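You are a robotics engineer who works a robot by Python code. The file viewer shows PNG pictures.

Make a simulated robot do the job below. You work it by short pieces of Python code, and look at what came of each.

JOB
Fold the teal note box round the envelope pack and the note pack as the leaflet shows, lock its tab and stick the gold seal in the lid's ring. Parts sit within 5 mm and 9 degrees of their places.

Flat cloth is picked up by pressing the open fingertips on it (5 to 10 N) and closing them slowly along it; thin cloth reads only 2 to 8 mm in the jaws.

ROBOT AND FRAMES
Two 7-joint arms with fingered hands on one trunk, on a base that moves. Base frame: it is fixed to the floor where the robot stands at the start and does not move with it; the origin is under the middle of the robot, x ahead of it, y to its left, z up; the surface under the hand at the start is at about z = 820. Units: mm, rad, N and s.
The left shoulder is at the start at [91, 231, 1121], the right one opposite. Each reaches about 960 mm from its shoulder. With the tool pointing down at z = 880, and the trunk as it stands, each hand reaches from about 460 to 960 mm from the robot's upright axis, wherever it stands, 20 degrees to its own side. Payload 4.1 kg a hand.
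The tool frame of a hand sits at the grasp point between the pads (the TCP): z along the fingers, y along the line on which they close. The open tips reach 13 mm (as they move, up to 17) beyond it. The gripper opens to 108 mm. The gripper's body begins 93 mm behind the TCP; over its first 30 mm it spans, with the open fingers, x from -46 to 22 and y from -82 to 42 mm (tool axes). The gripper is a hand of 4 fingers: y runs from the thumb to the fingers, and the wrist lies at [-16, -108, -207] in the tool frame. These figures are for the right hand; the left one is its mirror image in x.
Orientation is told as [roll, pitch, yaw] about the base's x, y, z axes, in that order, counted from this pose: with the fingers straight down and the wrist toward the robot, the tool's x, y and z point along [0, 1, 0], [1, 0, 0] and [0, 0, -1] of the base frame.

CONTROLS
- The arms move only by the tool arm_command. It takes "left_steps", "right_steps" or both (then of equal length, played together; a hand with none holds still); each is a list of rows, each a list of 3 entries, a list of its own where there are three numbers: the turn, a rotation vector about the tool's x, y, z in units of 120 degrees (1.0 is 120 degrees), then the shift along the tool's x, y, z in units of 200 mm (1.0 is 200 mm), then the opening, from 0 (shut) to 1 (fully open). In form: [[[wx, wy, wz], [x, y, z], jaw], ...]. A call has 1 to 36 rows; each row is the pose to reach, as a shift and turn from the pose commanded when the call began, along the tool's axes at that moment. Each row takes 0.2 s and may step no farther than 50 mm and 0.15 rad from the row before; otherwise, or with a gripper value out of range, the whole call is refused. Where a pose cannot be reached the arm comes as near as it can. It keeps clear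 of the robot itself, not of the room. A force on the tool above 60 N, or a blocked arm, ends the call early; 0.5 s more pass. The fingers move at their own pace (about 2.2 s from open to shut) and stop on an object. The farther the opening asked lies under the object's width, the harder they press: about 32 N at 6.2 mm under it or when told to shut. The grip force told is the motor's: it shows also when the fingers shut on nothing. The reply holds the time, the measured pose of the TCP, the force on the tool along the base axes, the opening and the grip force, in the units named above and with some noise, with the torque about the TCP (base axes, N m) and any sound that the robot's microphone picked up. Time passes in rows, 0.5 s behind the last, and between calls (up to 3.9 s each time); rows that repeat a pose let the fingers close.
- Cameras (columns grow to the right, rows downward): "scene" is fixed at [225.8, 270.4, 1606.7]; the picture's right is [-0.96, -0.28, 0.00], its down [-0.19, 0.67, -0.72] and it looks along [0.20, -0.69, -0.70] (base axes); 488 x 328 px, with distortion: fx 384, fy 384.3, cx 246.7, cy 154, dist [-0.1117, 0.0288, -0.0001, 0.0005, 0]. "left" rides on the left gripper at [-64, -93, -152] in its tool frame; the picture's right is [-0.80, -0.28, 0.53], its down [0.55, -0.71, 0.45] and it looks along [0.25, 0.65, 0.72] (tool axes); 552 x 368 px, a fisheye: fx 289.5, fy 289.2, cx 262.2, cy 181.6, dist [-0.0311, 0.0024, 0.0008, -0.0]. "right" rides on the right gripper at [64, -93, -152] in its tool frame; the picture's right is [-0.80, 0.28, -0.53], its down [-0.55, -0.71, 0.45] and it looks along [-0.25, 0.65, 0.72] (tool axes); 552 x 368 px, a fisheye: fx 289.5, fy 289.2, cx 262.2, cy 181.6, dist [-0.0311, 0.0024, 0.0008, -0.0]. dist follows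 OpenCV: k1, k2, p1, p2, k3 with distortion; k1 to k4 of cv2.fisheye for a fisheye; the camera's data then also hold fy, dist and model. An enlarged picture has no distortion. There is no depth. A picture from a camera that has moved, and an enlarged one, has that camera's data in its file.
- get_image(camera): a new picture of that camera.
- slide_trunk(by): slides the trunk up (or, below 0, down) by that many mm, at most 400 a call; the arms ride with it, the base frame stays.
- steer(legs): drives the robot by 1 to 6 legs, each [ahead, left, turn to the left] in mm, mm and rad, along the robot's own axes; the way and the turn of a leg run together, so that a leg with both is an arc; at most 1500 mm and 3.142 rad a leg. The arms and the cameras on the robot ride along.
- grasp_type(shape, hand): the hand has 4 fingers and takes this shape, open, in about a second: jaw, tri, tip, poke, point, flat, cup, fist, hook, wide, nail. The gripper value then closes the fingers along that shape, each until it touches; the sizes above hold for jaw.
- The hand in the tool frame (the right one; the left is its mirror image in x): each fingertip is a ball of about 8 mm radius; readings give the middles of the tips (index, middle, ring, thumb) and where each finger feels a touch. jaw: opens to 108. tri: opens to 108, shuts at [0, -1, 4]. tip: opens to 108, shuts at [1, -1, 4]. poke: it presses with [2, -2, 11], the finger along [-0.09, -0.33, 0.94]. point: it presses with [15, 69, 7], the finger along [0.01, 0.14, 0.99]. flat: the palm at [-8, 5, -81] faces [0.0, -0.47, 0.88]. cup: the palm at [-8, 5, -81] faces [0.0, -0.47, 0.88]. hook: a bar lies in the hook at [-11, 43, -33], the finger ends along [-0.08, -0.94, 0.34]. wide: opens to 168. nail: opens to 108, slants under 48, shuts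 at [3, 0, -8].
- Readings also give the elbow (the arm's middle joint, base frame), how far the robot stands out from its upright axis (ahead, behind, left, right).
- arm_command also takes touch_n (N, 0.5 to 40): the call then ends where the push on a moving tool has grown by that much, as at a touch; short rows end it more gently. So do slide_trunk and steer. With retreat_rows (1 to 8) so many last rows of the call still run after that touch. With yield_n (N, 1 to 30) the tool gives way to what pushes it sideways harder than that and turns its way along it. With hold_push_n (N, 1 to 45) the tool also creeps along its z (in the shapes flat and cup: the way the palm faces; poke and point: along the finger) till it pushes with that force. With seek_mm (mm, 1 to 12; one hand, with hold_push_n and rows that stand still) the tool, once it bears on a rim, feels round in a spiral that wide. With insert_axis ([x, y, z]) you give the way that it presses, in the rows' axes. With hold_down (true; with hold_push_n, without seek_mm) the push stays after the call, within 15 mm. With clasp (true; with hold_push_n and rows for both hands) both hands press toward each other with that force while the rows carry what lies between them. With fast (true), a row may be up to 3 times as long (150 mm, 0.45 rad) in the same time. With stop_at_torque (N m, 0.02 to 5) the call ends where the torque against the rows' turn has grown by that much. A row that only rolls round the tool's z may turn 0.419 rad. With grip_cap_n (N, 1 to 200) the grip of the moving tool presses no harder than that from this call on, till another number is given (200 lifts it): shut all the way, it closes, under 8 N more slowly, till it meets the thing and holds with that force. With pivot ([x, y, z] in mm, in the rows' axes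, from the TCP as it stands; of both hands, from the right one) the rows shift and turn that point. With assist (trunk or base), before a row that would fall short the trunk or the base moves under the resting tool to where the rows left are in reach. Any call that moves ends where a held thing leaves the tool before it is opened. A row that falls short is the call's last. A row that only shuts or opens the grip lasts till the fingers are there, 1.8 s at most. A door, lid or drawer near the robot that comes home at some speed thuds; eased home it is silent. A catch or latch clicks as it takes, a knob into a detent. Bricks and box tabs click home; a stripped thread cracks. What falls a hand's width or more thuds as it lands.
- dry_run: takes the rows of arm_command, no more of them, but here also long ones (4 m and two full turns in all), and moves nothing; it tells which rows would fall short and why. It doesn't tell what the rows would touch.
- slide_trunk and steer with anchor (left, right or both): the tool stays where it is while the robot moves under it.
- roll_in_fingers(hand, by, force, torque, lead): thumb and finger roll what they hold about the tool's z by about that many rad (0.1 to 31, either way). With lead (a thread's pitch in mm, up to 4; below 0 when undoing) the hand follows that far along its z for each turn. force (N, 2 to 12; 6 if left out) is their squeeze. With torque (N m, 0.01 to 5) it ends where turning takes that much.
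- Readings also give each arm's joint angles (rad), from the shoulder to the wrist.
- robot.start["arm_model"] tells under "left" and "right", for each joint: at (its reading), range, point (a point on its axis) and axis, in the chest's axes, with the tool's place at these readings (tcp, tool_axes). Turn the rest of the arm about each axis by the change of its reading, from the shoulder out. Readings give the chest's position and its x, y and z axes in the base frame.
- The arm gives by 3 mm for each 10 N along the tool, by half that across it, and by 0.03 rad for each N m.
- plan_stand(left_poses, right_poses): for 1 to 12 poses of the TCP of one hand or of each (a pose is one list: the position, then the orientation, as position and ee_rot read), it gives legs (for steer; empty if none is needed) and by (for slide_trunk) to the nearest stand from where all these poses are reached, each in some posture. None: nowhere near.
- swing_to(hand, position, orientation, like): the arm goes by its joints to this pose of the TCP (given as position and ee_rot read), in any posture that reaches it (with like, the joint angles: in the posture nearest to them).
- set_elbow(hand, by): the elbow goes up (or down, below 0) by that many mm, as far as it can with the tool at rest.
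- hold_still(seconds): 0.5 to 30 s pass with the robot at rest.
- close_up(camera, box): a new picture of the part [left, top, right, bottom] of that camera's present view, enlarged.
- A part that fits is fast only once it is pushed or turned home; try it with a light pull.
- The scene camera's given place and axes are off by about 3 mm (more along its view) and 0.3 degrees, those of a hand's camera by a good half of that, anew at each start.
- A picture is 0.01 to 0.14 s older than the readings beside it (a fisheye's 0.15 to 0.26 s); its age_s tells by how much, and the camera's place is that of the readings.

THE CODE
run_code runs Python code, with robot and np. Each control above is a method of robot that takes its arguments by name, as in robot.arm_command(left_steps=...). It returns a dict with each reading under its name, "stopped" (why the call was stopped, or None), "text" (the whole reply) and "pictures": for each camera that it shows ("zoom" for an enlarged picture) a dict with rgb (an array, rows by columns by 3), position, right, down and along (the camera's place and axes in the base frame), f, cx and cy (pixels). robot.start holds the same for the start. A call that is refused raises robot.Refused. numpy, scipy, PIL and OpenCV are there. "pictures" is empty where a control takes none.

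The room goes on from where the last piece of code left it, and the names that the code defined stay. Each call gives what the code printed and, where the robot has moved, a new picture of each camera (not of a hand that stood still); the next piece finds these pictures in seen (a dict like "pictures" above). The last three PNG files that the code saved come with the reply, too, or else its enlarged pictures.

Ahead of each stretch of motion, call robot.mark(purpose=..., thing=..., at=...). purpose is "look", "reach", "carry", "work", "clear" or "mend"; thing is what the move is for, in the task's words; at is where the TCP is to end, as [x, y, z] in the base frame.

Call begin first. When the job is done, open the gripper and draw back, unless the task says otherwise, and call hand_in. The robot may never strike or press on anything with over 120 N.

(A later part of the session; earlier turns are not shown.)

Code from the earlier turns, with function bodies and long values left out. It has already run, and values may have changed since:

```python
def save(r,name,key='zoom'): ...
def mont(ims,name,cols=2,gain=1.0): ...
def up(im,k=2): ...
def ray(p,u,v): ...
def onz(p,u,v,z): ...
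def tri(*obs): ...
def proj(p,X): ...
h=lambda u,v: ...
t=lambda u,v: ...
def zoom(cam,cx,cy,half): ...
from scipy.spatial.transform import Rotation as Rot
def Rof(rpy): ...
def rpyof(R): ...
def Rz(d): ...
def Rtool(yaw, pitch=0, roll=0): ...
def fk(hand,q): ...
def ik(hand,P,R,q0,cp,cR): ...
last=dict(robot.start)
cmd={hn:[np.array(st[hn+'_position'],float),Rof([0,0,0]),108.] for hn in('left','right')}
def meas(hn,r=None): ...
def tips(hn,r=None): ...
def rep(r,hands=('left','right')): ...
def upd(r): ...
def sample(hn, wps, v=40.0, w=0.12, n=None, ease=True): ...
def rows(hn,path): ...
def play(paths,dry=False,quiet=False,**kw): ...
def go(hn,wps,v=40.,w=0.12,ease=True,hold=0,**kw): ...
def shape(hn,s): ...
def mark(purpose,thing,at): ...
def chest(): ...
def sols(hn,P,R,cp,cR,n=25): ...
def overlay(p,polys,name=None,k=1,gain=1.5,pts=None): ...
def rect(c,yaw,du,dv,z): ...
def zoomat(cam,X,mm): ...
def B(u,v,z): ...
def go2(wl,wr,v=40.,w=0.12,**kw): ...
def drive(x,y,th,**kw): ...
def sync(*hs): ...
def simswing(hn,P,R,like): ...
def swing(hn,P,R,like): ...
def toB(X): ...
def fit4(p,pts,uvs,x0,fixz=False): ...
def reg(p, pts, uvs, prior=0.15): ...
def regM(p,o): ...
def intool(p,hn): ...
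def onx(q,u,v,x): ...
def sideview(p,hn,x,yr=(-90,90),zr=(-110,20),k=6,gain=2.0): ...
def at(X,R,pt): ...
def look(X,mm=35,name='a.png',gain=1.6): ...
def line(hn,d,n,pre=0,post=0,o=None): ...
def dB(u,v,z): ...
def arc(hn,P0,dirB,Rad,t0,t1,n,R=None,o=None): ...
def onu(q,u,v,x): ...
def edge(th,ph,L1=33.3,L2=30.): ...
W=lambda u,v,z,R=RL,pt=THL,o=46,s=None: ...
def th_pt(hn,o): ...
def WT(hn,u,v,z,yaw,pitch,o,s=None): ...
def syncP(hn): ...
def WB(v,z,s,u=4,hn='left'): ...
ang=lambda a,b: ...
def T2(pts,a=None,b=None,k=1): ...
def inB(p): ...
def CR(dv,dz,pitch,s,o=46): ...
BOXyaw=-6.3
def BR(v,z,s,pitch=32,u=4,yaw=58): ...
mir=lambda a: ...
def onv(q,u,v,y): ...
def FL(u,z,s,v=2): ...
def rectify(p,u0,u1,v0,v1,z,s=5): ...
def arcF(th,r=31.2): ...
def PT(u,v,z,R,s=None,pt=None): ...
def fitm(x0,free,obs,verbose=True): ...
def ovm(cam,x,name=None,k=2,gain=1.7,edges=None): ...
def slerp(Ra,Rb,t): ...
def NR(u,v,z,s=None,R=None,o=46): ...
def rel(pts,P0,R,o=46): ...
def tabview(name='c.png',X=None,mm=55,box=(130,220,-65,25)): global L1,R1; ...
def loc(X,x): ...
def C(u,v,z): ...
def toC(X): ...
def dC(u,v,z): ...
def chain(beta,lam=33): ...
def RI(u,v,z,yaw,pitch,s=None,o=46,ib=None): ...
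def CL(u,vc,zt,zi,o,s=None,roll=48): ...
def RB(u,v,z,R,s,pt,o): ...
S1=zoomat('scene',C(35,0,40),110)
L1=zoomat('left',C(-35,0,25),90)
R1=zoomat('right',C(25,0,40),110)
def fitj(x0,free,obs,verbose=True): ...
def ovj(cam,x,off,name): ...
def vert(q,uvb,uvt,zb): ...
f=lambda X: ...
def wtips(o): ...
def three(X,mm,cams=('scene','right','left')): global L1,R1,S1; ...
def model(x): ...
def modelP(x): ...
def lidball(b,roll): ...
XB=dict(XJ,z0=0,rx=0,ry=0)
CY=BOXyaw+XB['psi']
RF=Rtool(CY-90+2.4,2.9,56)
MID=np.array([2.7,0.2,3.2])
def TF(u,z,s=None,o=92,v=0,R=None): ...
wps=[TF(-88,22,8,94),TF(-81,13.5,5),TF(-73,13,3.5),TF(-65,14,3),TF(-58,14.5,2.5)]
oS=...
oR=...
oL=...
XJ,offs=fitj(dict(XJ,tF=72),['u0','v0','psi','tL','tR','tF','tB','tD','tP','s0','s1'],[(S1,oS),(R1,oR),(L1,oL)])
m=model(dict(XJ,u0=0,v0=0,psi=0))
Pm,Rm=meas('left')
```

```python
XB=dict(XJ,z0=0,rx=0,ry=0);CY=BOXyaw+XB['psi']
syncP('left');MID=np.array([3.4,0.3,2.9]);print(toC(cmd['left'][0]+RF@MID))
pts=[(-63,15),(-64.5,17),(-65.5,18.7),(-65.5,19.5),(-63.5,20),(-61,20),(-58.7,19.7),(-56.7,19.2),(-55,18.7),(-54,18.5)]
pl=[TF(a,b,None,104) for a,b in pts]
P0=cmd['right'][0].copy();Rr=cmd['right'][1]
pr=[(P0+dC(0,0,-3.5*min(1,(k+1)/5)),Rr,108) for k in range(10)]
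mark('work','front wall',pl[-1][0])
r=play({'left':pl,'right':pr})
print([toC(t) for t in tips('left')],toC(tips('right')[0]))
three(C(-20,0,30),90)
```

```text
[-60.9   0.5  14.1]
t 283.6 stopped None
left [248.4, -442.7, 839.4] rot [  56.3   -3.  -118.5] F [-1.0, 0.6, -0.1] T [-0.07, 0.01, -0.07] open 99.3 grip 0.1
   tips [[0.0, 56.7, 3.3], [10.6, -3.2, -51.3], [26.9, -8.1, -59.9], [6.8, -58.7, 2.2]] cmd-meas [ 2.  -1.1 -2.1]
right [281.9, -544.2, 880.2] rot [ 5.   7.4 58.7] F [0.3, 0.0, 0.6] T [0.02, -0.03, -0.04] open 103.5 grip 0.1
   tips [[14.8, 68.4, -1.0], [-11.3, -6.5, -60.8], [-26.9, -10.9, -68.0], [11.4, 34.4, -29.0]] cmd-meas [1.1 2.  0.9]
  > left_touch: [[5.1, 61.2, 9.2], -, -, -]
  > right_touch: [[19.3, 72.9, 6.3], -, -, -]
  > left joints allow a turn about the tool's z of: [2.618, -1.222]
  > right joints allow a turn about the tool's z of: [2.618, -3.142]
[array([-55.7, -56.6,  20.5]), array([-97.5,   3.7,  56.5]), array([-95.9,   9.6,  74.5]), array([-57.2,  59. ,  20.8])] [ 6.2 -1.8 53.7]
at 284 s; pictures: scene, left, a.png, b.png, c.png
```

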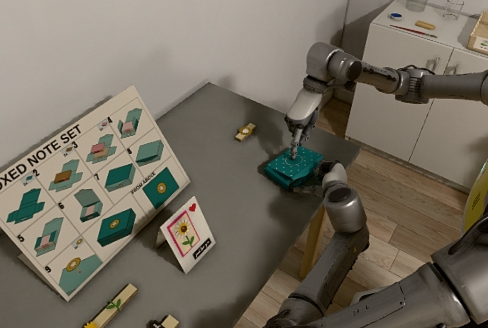

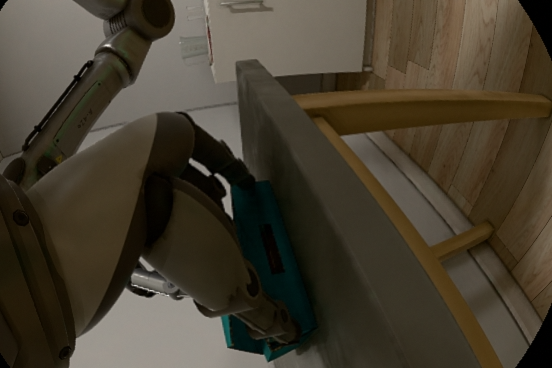

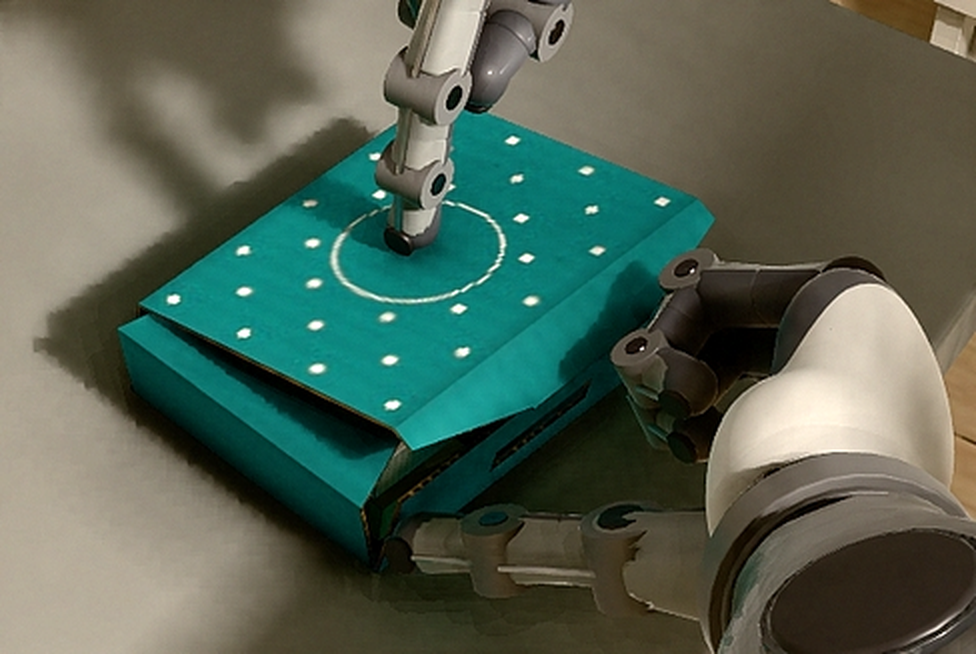

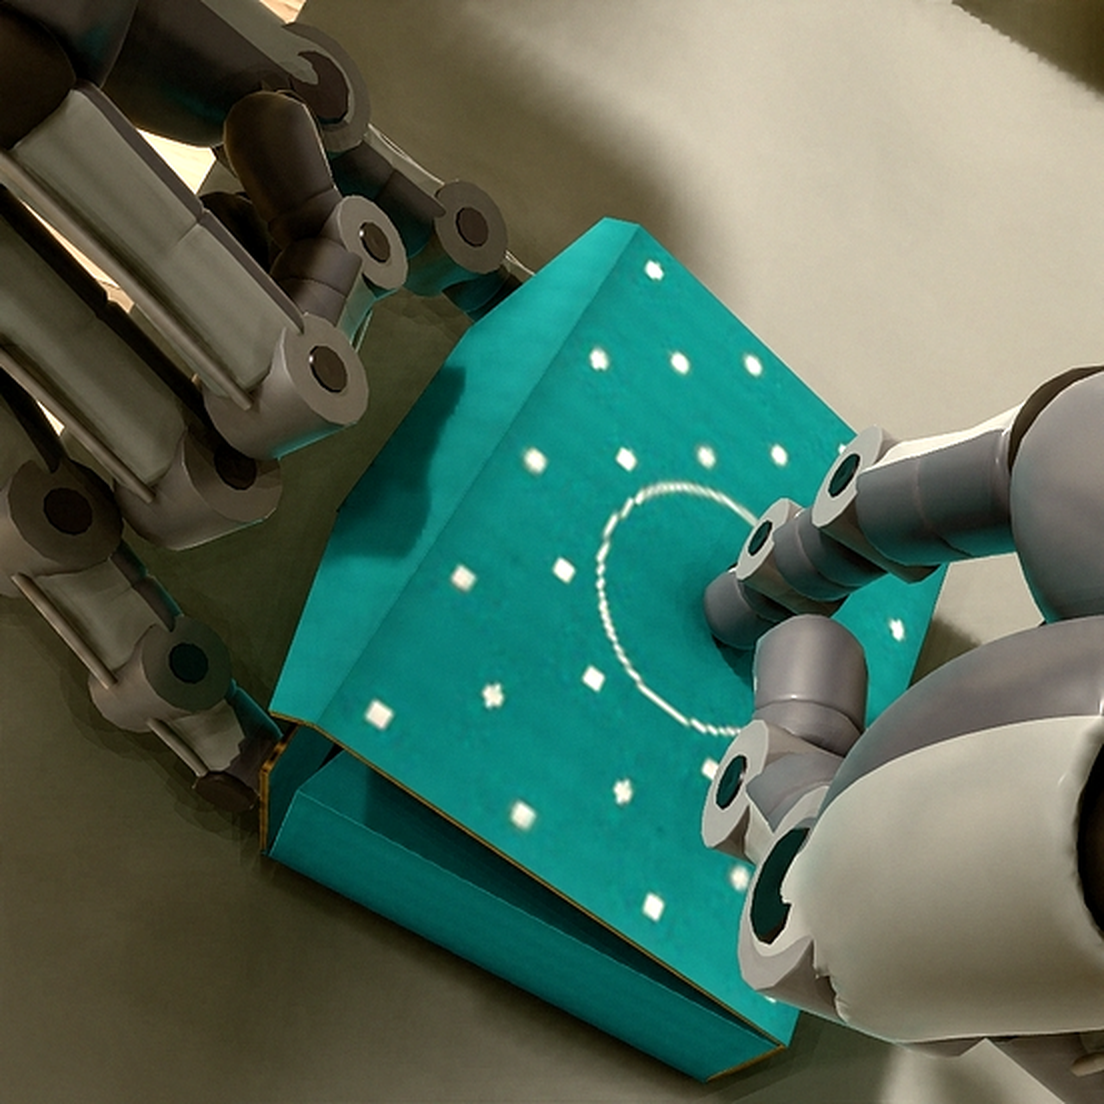

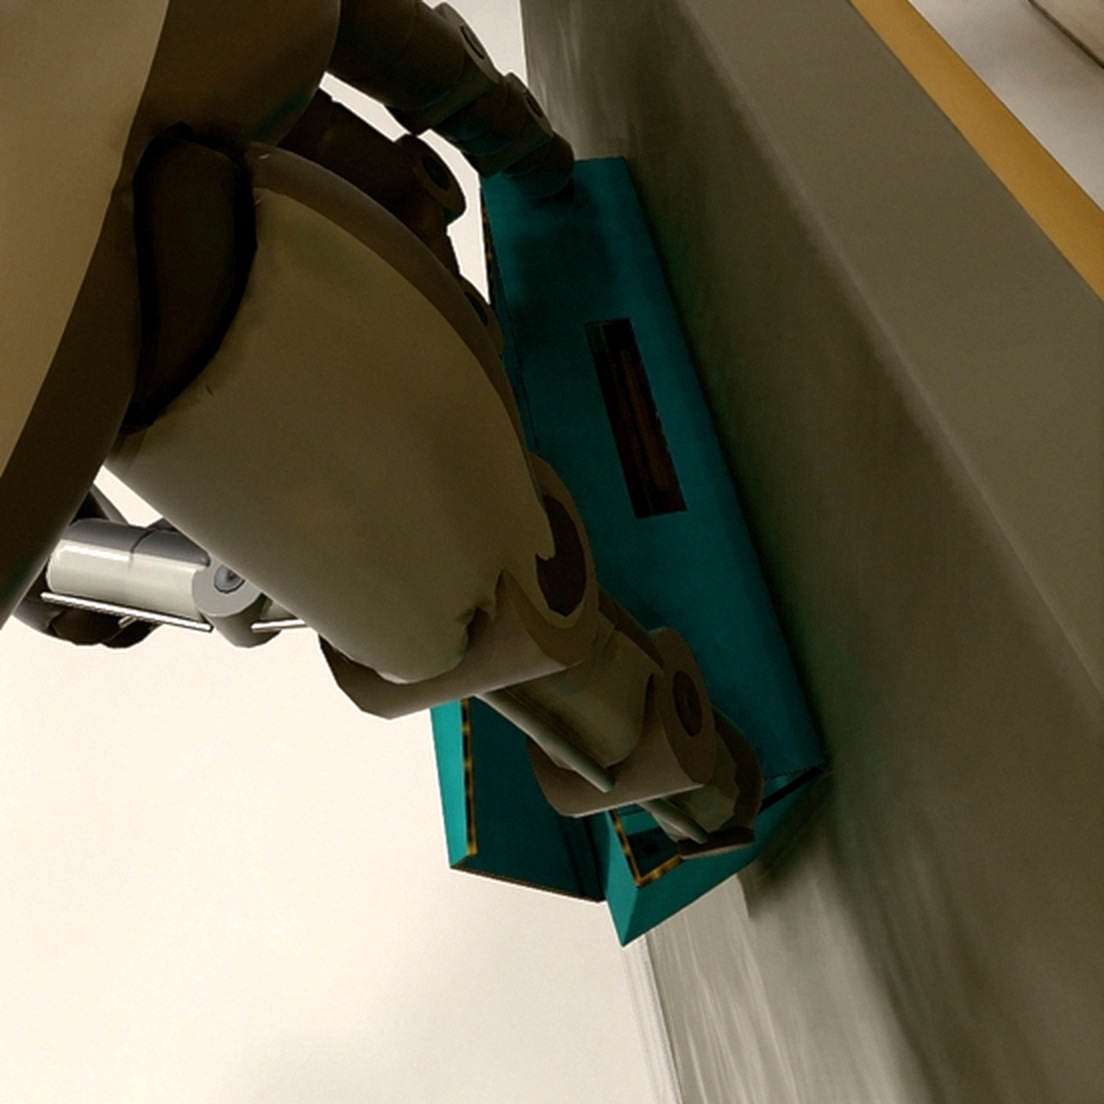

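```python
oS=dict(backL=(140,305),lidL=(395,430),lipL=(411,451),lidR=(696,198),lipR=(715,220),wallLB=(118,331),baseBL=(130,390),wallLF=(360,509),baseFL=(372,569),lipCL=(535,407),slot4=(489,468),slot2=(589,382))
oR=dict(lidL=(638,224),lipL=(605,217),lidR=(315,726),lipR=(271,712),lipCR=(336,511),lipCL=(471,328),backR=(787,1046),baseBR=(706,1081),frontR=(263,772),wallRF=(300,790),baseFR=(266,853))
oL=dict(baseFR=(623,157),frontR=(481,174),baseFL=(825,768),lidL=(450,866),lipL=(476,854),wallLB=(624,946),wallLF=(638,885),slot4=(687,510),slot3=(631,318),slot2=(583,323),slot1=(636,518))
XJ,offs=fitj(dict(XJ,tF=82),['u0','v0','psi','tL','tR','tF','tB','tD','tP','s0','s1'],[(S1,oS),(R1,oR),(L1,oL)])
m=model(dict(XJ,u0=0,v0=0,psi=0));print({k:m[k] for k in('backL','lidL','lipCL','frontL','tabL')})
print([loc(toB(t),dict(XJ,z0=0)) for t in tips('left')],loc(toB(tips('right')[0]),dict(XJ,z0=0)))
m=model(dict(XJ,u0=0,v0=0,psi=0,tB=90,tD=90));print('closed',{k:m[k] for k in('backL','lidL','lipL','lipCL','frontL','tabL','slot1','slot4')})
```

```text
{'u0': -11.5, 'v0': -16.1, 'psi': -24.2, 'tL': 75.3, 'tR': 90.9, 'tF': 80.3, 'tB': 91.5, 'tD': 74.6, 'tP': 41.2, 's0': 9.7, 's1': 18.7} offs [ 3.9  1.7 -2.9 -3.4 -1.   1.4 -0.6 -0.7  1.3] rms 0.46 max 1.5
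{'backL': array([44.3, 62.1, 35.6]), 'lidL': array([-45.9,  62.1,  58. ]), 'lipCL': array([-61.4,  23.4,  49.9]), 'frontL': array([-50.9,  62.1,  34.3]), 'tabL': array([-58.6,  12.9,  41.5])}
[array([-57.9, -55.9,  20.5]), array([-99.5,   4.5,  56.5]), array([-97.9,  10.5,  74.5]), array([-59. ,  59.7,  20.8])] [ 4.1 -1.5 53.7]
closed {'backL': array([45.2, 62.1, 35.6]), 'lidL': array([-47.7,  62.1,  35.7]), 'lipL': array([-53.4,  62.1,  30.8]), 'lipCL': array([-60.9,  23.4,  24.1]), 'frontL': array([-50.9,  62.1,  34.3]), 'tabL': array([-56.1,  13. ,  16.7]), 'slot1': array([-48.4,  19.8,  19.5]), 'slot4': array([-46.8,  19.8,  10.7])}
at 284 s; pictures: none, as the robot has not moved
```

```python
XB=dict(XJ,z0=0,rx=0,ry=0);CY=BOXyaw+XB['psi']
Pl,Rl,ol=cmd['left'];P0=cmd['right'][0].copy();Rr=cmd['right'][1]
pl=[(Pl+dC(a,0,b),Rl,ol) for a,b in[(1.2,-.5),(2.4,-1),(3.5,-1.5),(4.2,-2),(4.5,-2)]]
pr=[(P0+dC(a,0,b),Rr,108) for a,b in[(.4,-1),(.8,-2.2),(1.2,-3.4),(1.6,-4.6),(2,-6),(2.3,-7.4),(2.6,-8.7),(2.8,-10),(2.8,-11)]]
mark('work','lid',pr[-1][0])
r=play({'left':pl,'right':pr})
print([toC(t) for t in tips('left')],toC(tips('right')[0]))
three(C(-20,0,25),85)
```

```text
t 286.1 stopped None
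left [252.6, -446.4, 836.4] rot [  56.3   -3.2 -118.4] F [0.5, 0.7, 0.6] T [-0.01, 0.02, 0.03] open 101.6 grip 0.1
   tips [[-1.4, 50.7, 7.1], [10.6, -3.2, -51.3], [26.9, -8.1, -59.9], [7.1, -60.7, 2.1]] cmd-meas [ 1.6  0.3 -1.1]
right [284.3, -545.0, 871.1] rot [ 5.1  7.2 58.7] F [-0.3, -1.1, 3.1] T [0.22, -0.07, -0.03] open 0.0 grip 0.0
   tips [[14.7, 67.5, 0.6], [-11.3, -6.5, -60.8], [-26.9, -10.9, -68.0], [11.4, 34.4, -29.0]] cmd-meas [ 1.1  1.4 -1. ]
  > left_touch: [[5.4, 54.0, 11.1], -, -, [13.2, -64.9, 7.1]]
  > right_touch: [[12.3, 72.2, 6.1], -, -, -]
  > left joints allow a turn about the tool's z of: [2.443, -1.222]
  > right joints allow a turn about the tool's z of: [2.618, -3.142]
[array([-50.1, -51.1,  14.1]), array([-94.1,   3.5,  53.4]), array([-92.4,   9.5,  71.5]), array([-53.6,  60.6,  17.8])] [ 6.5 -2.  43.4]
at 286 s; pictures: scene, right, left, a.png, b.png, c.png
```

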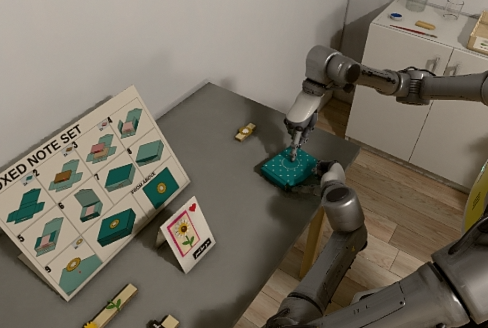

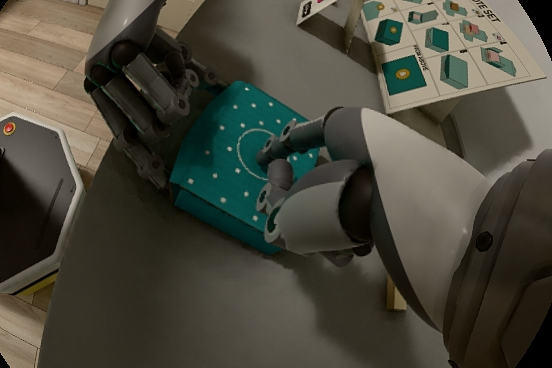

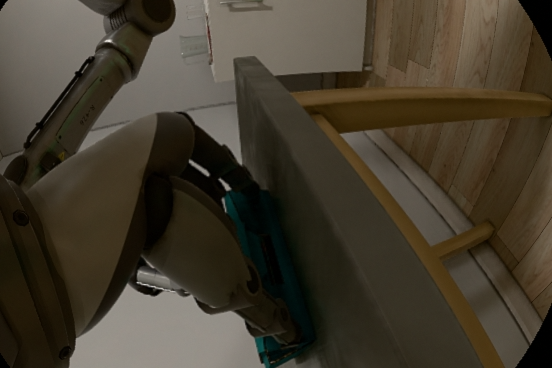

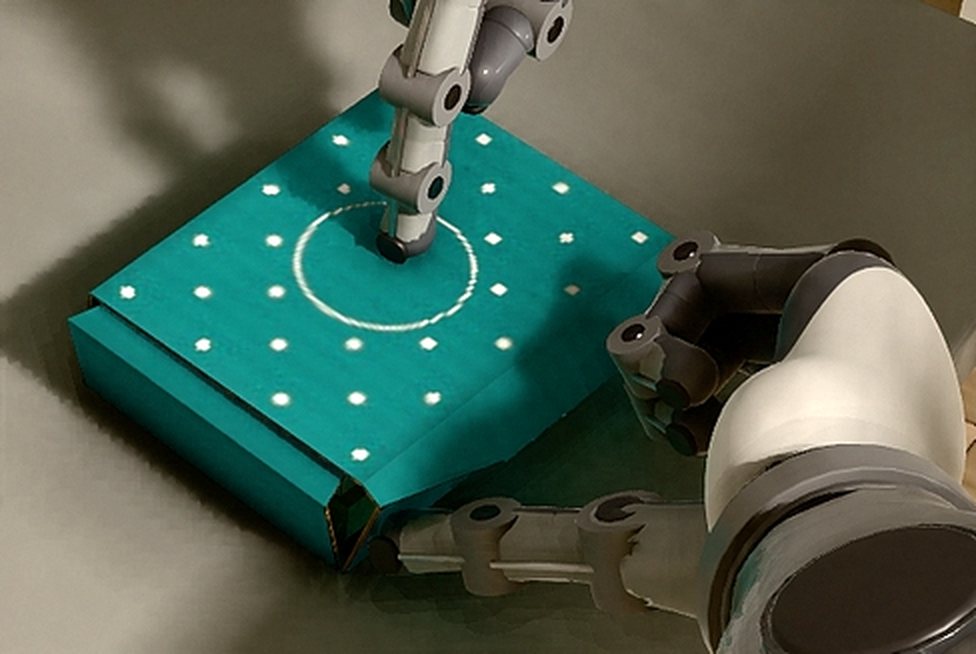

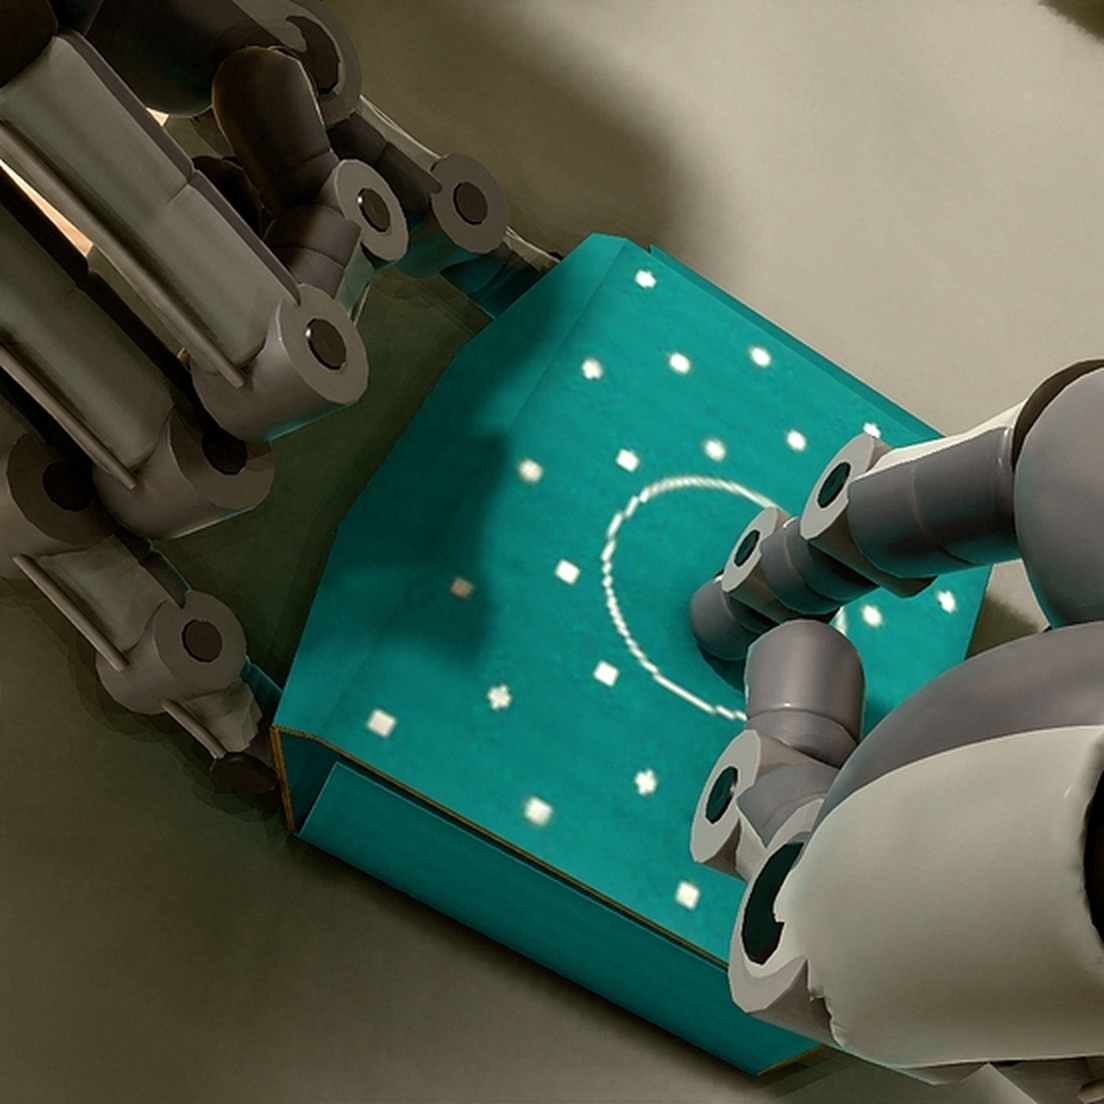

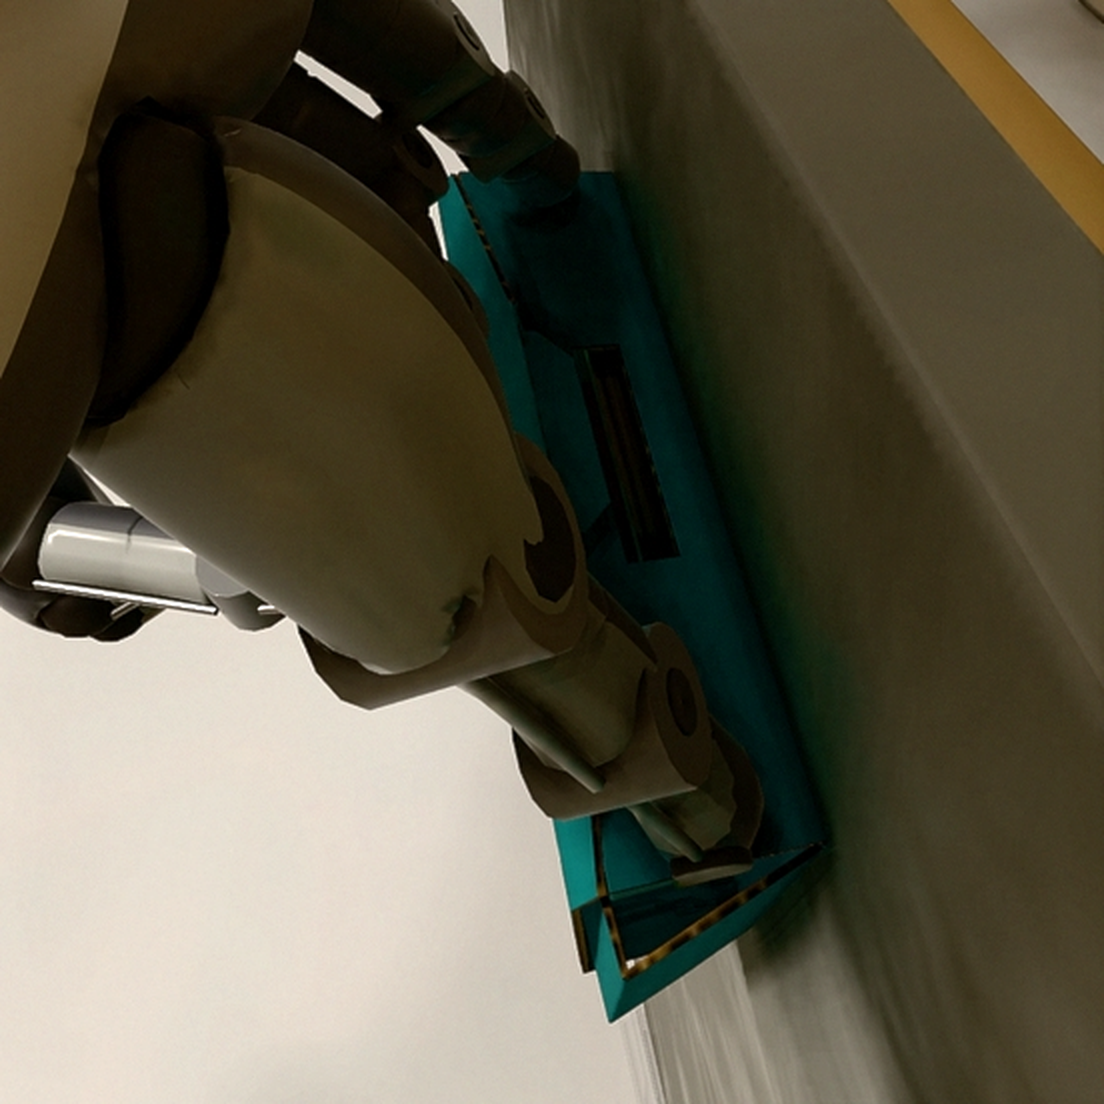

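```python
oS=dict(backL=(90,294),lidL=(354,478),lipL=(381,507),wallLB=(68,320),baseBL=(83,386),wallLF=(327,506),baseFL=(343,570),lipCL=(511,458))
oR=dict(lidL=(626,238),lipL=(594,234),lidR=(323,742),lipR=(273,728),lipCR=(341,522),lipCL=(455,357),baseBR=(758,1075),wallRF=(340,762),baseFR=(294,834),wallLF=(653,246))
oL=dict(baseFR=(613,172),baseFL=(825,845),lidL=(576,910),lipL=(606,898),backL=(588,972),wallLB=(612,1022),wallLF=(627,977),slot4=(680,555),slot3=(621,344),slot2=(575,349),slot1=(628,562))
XJ,offs=fitj(dict(XJ,tD=90),['u0','v0','psi','tL','tR','tF','tB','tD','tP'],[(S1,oS),(R1,oR),(L1,oL)])
m=model(dict(XJ,u0=0,v0=0,psi=0));print({k:m[k] for k in('backL','lidL','lipL','lipCL','frontL','tabL')})
print([loc(toB(t),dict(XJ,z0=0)) for t in tips('left')],loc(toB(tips('right')[0]),dict(XJ,z0=0)))
Za=zoomat('right',C(-45,-62,25),28);Zb=zoomat('left',C(-50,0,22),32);Zc=zoomat('scene',C(-45,62,22),25)
mont([Za['rgb'],Zb['rgb']*1.6,Zc['rgb'],ovj(L1,XJ,offs[2],None)[::2,::2]/2],'a.png',2,2.0)
```

```text
{'u0': -2.6, 'v0': -11.6, 'psi': -23.7, 'tL': 75.1, 'tR': 91.0, 'tF': 74.4, 'tB': 91.3, 'tD': 87.5, 'tP': 29.4} offs [ 3.3  1.3 -1.  -3.1 -0.1 -0.5 -0.2 -1.2  0.4] rms 0.57 max 1.7
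{'backL': array([44.5, 62.1, 35.6]), 'lidL': array([-48.4,  62.1,  37.7]), 'lipL': array([-55.1,  62.1,  34.1]), 'lipCL': array([-63.9,  23.4,  29.3]), 'frontL': array([-54.2,  62.1,  33.5]), 'tabL': array([-60.9,  12.9,  21. ])}
[array([-56.9, -58.3,  14.1]), array([-100.4,   -3.4,   53.4]), array([-98.7,   2.6,  71.5]), array([-59.5,  53.4,  17.8])] [ 0.1 -9.8 43.4]
at 286 s; pictures: a.png
```

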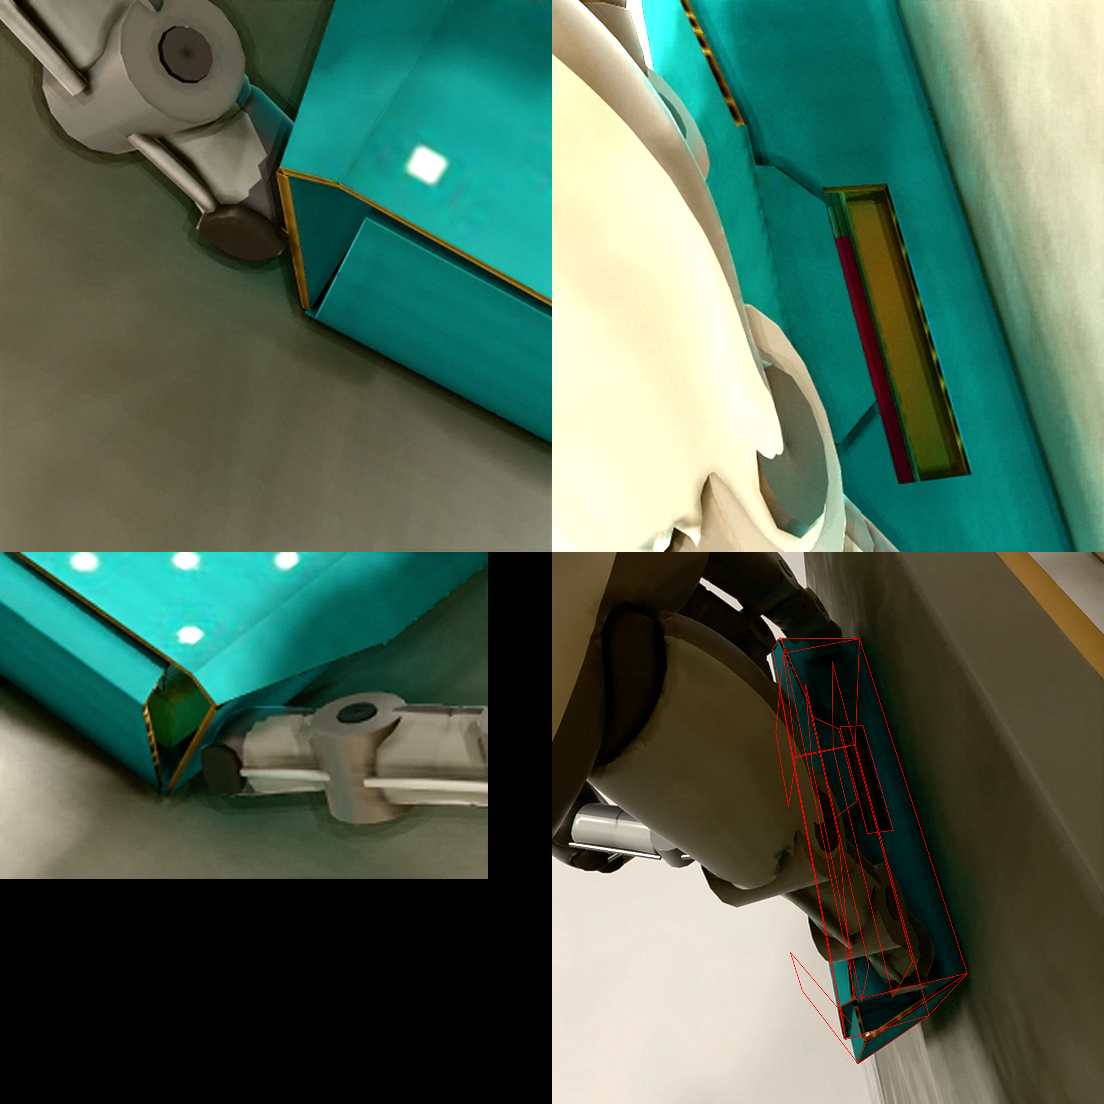

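```python
XB=dict(XJ,z0=0,rx=0,ry=0);CY=BOXyaw+XB['psi']
Pl,Rl,ol=cmd['left'];P0=cmd['right'][0].copy();Rr=cmd['right'][1]
PR=np.array(last['right_fingertips'][0],float);b0=P0+Rr@PR
R3=Rot.from_rotvec(dC(1,0,0)*np.radians(12)).as_matrix()@Rr
print('pitch check',np.degrees(rpyof(R3)),np.degrees(rpyof(Rr)),(R3@[0,1,0])[2],(Rr@[0,1,0])[2])
pr=[]
for k in range(1,5):
    Rk=slerp(Rr,R3,k/4);pr.append((at(b0+[0,0,-1.0*k],Rk,PR),Rk,108))
pr+=[(pr[-1][0]+[0,0,-k],R3,108) for k in(1,2,3)]
pl=[(Pl,Rl,ol)]*3+[(Pl+dC(a,0,0),Rl,ol) for a in(0.8,1.8,2.8,3.8,4.6)]
```

```text
pitch check [ 5.2 -4.  58.9] [ 5.   8.  58.9] 0.06971800504454978 -0.13917310096006547
at 286 s; pictures: none, as the robot has not moved
```

```python
mark('work','front wall',pl[-1][0])
r=play({'left':pl,'right':pr})
print([toC(t) for t in tips('left')],toC(tips('right')[0]))
three(C(-20,0,25),85)
```

```text
t 288.2 stopped None
left [257.0, -447.9, 837.3] rot [  56.3   -2.9 -118.3] F [-1.7, 4.4, -0.2] T [-0.02, 0.0, 0.06] open 99.4 grip 0.1
   tips [[-0.5, 51.7, 5.7], [10.6, -3.2, -51.3], [26.9, -8.1, -59.9], [7.1, -60.7, 2.1]] cmd-meas [ 1.2 -0.5 -2. ]
right [283.5, -544.6, 853.0] rot [ 5.3 -5.4 58.8] F [0.0, -3.2, 9.7] T [0.65, -0.2, 0.06] open 0.0 grip 0.0
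   tips [[14.8, 68.4, 0.5], [-11.3, -6.5, -60.8], [-26.9, -10.9, -68.0], [11.4, 34.4, -29.0]] cmd-meas [ 1.8  0.7 -4. ]
  > left_touch: [[3.5, 53.5, 10.0], -, -, [12.7, -64.3, 6.8]]
  > right_touch: [[14.0, 68.8, 4.2], -, -, -]
  > left joints allow a turn about the tool's z of: [2.443, -1.222]
  > right joints allow a turn about the tool's z of: [1.571, -3.142]
[array([-52.9, -58.3,  16.4]), array([-95.8,  -2.7,  54.4]), array([-94.1,   3.2,  72.5]), array([-55. ,  54.3,  18.9])] [-1.  -8.9 40.3]
at 288 s; pictures: scene, right, left, a.png, b.png, c.png
```

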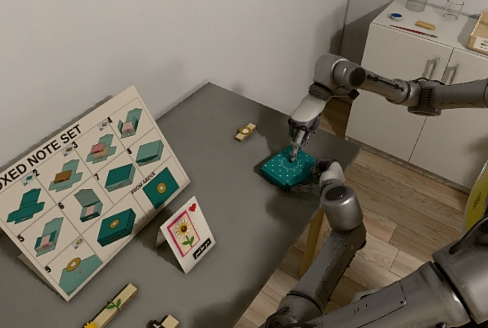

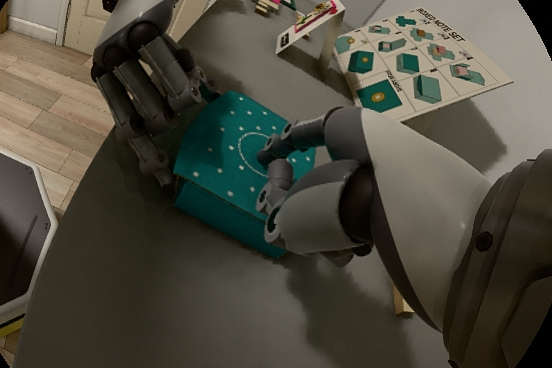

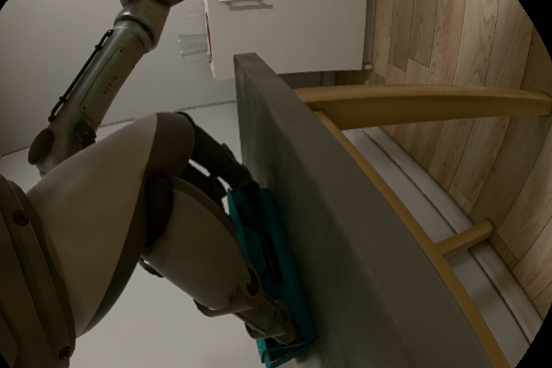

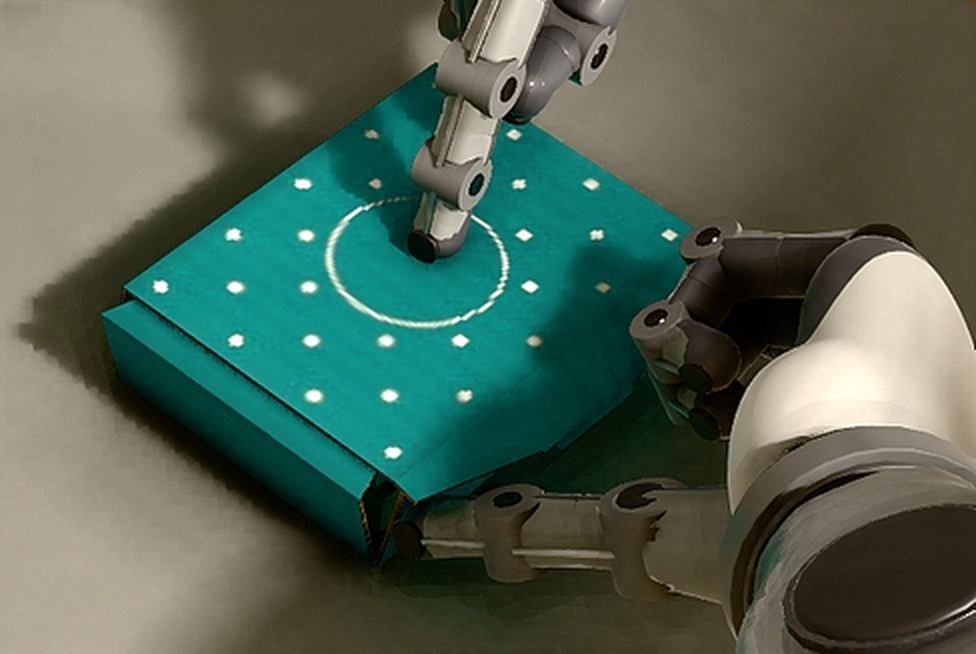

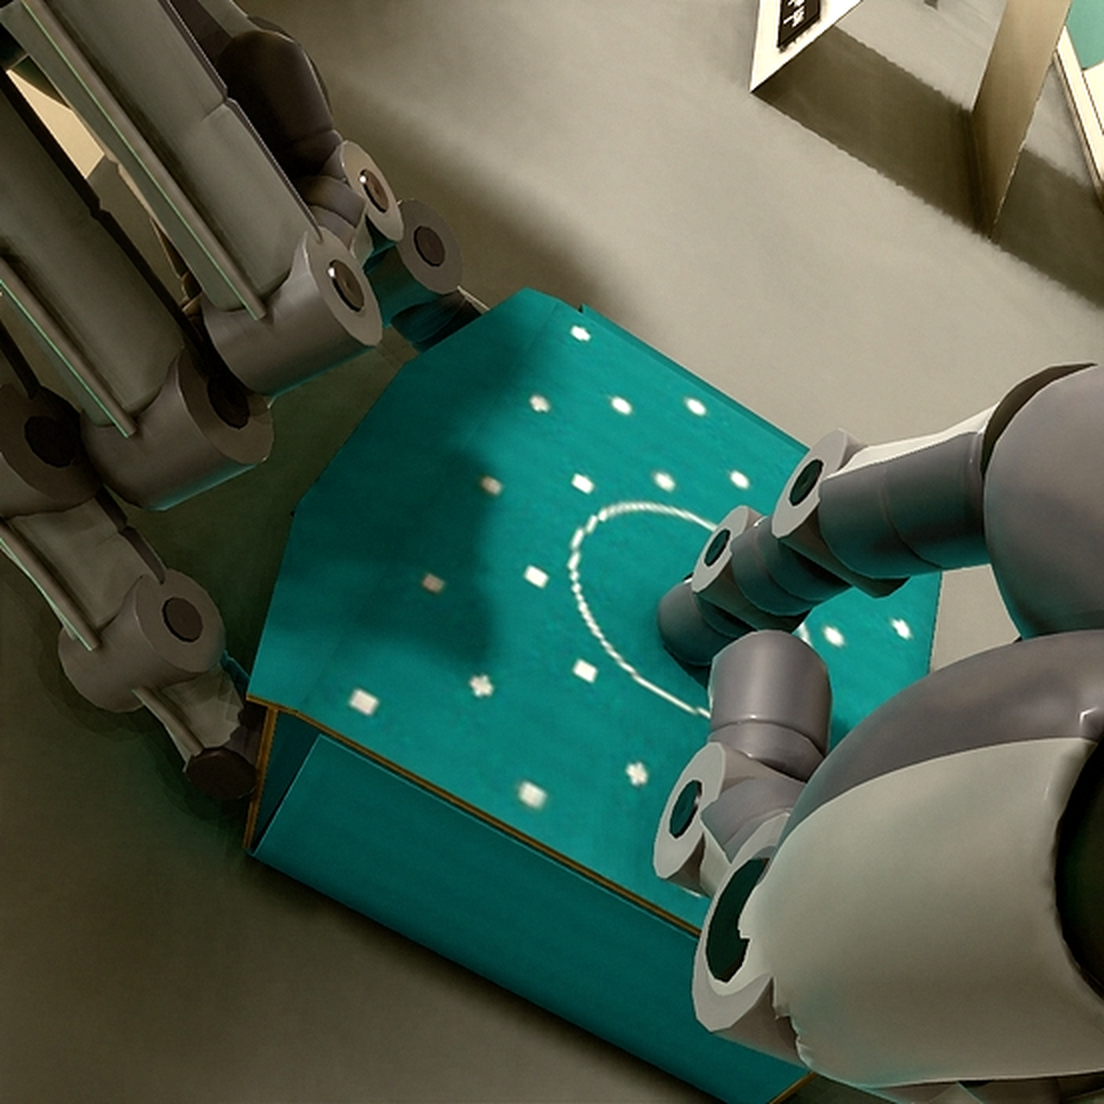

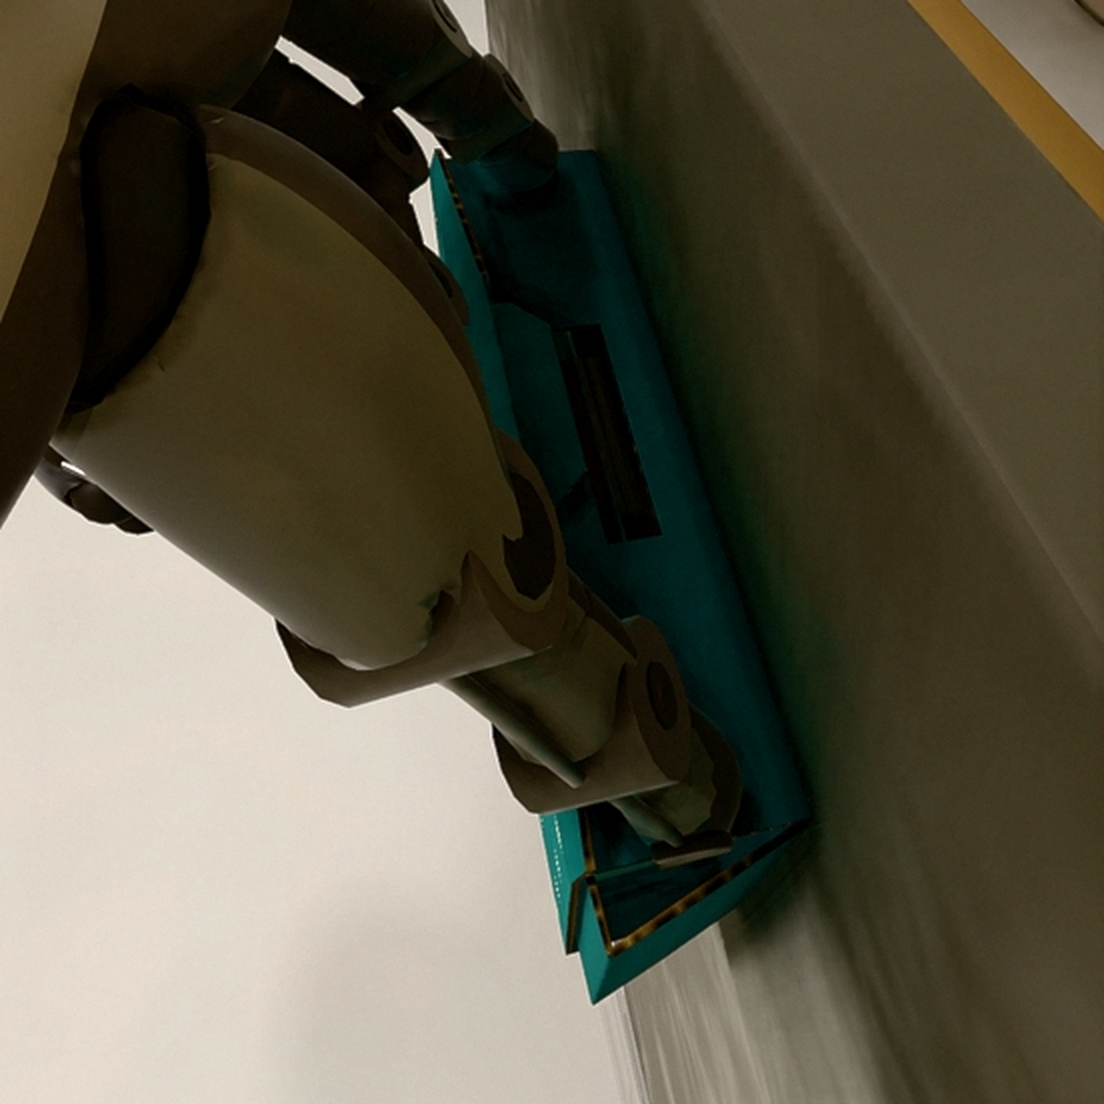

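```python
oS=dict(backL=(124,289),lidL=(387,477),lipL=(417,502),wallLB=(102,314),baseBL=(117,379),wallLF=(360,501),baseFL=(376,564),lipCL=(545,451),frontL=(401,495))
oR=dict(lidL=(560,300),lipL=(527,288),lidR=(297,713),lipR=(246,697),lipCR=(292,514),lipCL=(405,367),wallRF=(321,736),baseFR=(250,851),wallLF=(584,306),frontR=(273,710))
oL=dict(baseFR=(594,151),baseFL=(809,820),lidL=(573,884),lipL=(587,874),backL=(570,953),wallLB=(595,1004),wallLF=(613,953),slot4=(662,535),slot3=(600,324),slot2=(552,327),slot1=(608,543),lipCR=(487,275))
XJ,offs=fitj(dict(XJ,tD=90),['u0','v0','psi','tL','tR','tF','tB','tD','tP','wb'],[(S1,oS),(R1,oR),(L1,oL)])
m=model(dict(XJ,u0=0,v0=0,psi=0));print({k:m[k] for k in('backL','lidL','lipL','lipCL','frontL','tabL')})
print([loc(toB(t),dict(XJ,z0=0)) for t in tips('left')],loc(toB(tips('right')[0]),dict(XJ,z0=0)))
Za=zoomat('right',C(-48,-62,30),18);Zc=zoomat('scene',C(-48,62,28),18)
mont([Za['rgb'],Zc['rgb']],'a.png',2,2.0)
```

```text
{'u0': -0.5, 'v0': -12.3, 'psi': -23.5, 'tL': 74.9, 'tR': 90.5, 'tF': 78.7, 'tB': 91.3, 'tD': 88.2, 'tP': 17.9, 'wb': 34.0} offs [ 2.8  1.5 -1.8 -2.5 -0.7 -0.6 -0.3 -0.8  1.3] rms 0.42 max 1.6
{'backL': array([44.5, 62.1, 35.1]), 'lidL': array([-48.5,  62.1,  36. ]), 'lipL': array([-55.6,  62.1,  33.7]), 'lipCL': array([-65.2,  23.4,  30.7]), 'frontL': array([-51.7,  62.1,  34.1]), 'tabL': array([-63.8,  12.9,  21.9])}
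[array([-55.3, -58.4,  16.4]), array([-98. ,  -2.6,  54.4]), array([-96.2,   3.3,  72.5]), array([-57. ,  54.3,  18.9])] [-3.2 -9.1 40.3]
at 288 s; pictures: a.png
```

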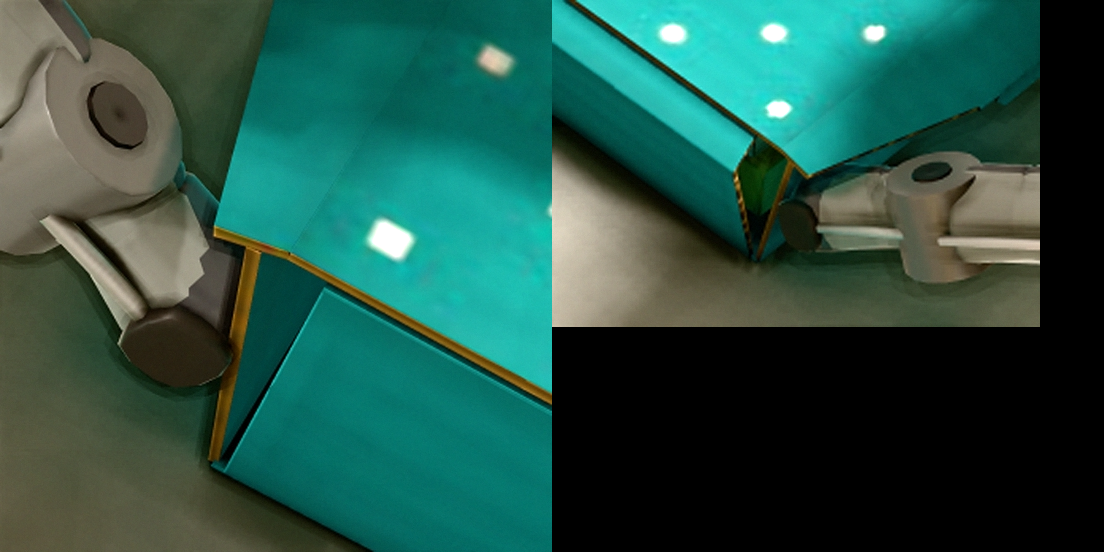

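```python
XB=dict(XJ,z0=0,rx=0,ry=0);CY=BOXyaw+XB['psi']
Pl,Rl,ol=cmd['left'];P0=cmd['right'][0].copy();Rr=cmd['right'][1]
pr=[(P0+dC(-0.5,-0.7,-1.2),Rr,108),(P0+dC(-1,-1.3,-2.5),Rr,108)]
pl=[(Pl+dC(a,b,c),Rl,ol) for a,b,c in[(0,0.5,0.3),(0.6,1,0.6),(2,1,1),(3.4,1,1),(4.6,1,1)]]
mark('work','front wall',pl[-1][0])
r=play({'left':pl,'right':pr})
print([toC(t) for t in tips('left')],toC(tips('right')[0]))
print('F box',Rz(-CY)@np.array(last['left_ft_force']),Rz(-CY)@np.array(last['right_ft_force']))
Za=zoomat('right',C(-48,-62,25),25);Zc=zoomat('scene',C(-48,62,22),25)
mont([Za['rgb'],Zc['rgb']],'a.png',2,2.0)
```

```text
t 289.7 stopped None
left [260.8, -449.9, 837.4] rot [  56.1   -3.  -118.2] F [-2.6, 4.5, -1.5] T [-0.07, -0.02, -0.01] open 97.2 grip 0.0
   tips [[1.0, 51.6, 5.2], [10.6, -3.2, -51.3], [26.9, -8.1, -59.9], [7.1, -60.7, 2.1]] cmd-meas [ 1.9  0.1 -1.1]
right [283.3, -546.1, 850.6] rot [ 5.4 -5.9 58.3] F [1.9, -4.7, 12.7] T [0.85, -0.31, -0.2] open 0.0 grip 0.0
   tips [[15.0, 69.0, -1.5], [-11.3, -6.5, -60.8], [-26.9, -10.9, -68.0], [11.4, 34.4, -29.0]] cmd-meas [ 0.4  1.6 -4.1]
  > left_touch: [[5.1, 55.7, 10.4], -, -, [13.9, -63.2, 5.1]]
  > right_touch: [[12.7, 70.8, 3.2], -, -, -]
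  > left joints allow a turn about the tool's z of: [2.443, -1.222]
  > right joints allow a turn about the tool's z of: [1.571, -3.142]
[array([-50.5, -58. ,  18. ]), array([-93.6,  -2.5,  54.6]), array([-91.8,   3.4,  72.6]), array([-52.8,  54.4,  19. ])] [ -1.9 -10.   40.6]
F box [-4.5  2.6 -1.5] [ 4.  -3.1 12.7]
at 290 s; pictures: scene, left, a.png
```

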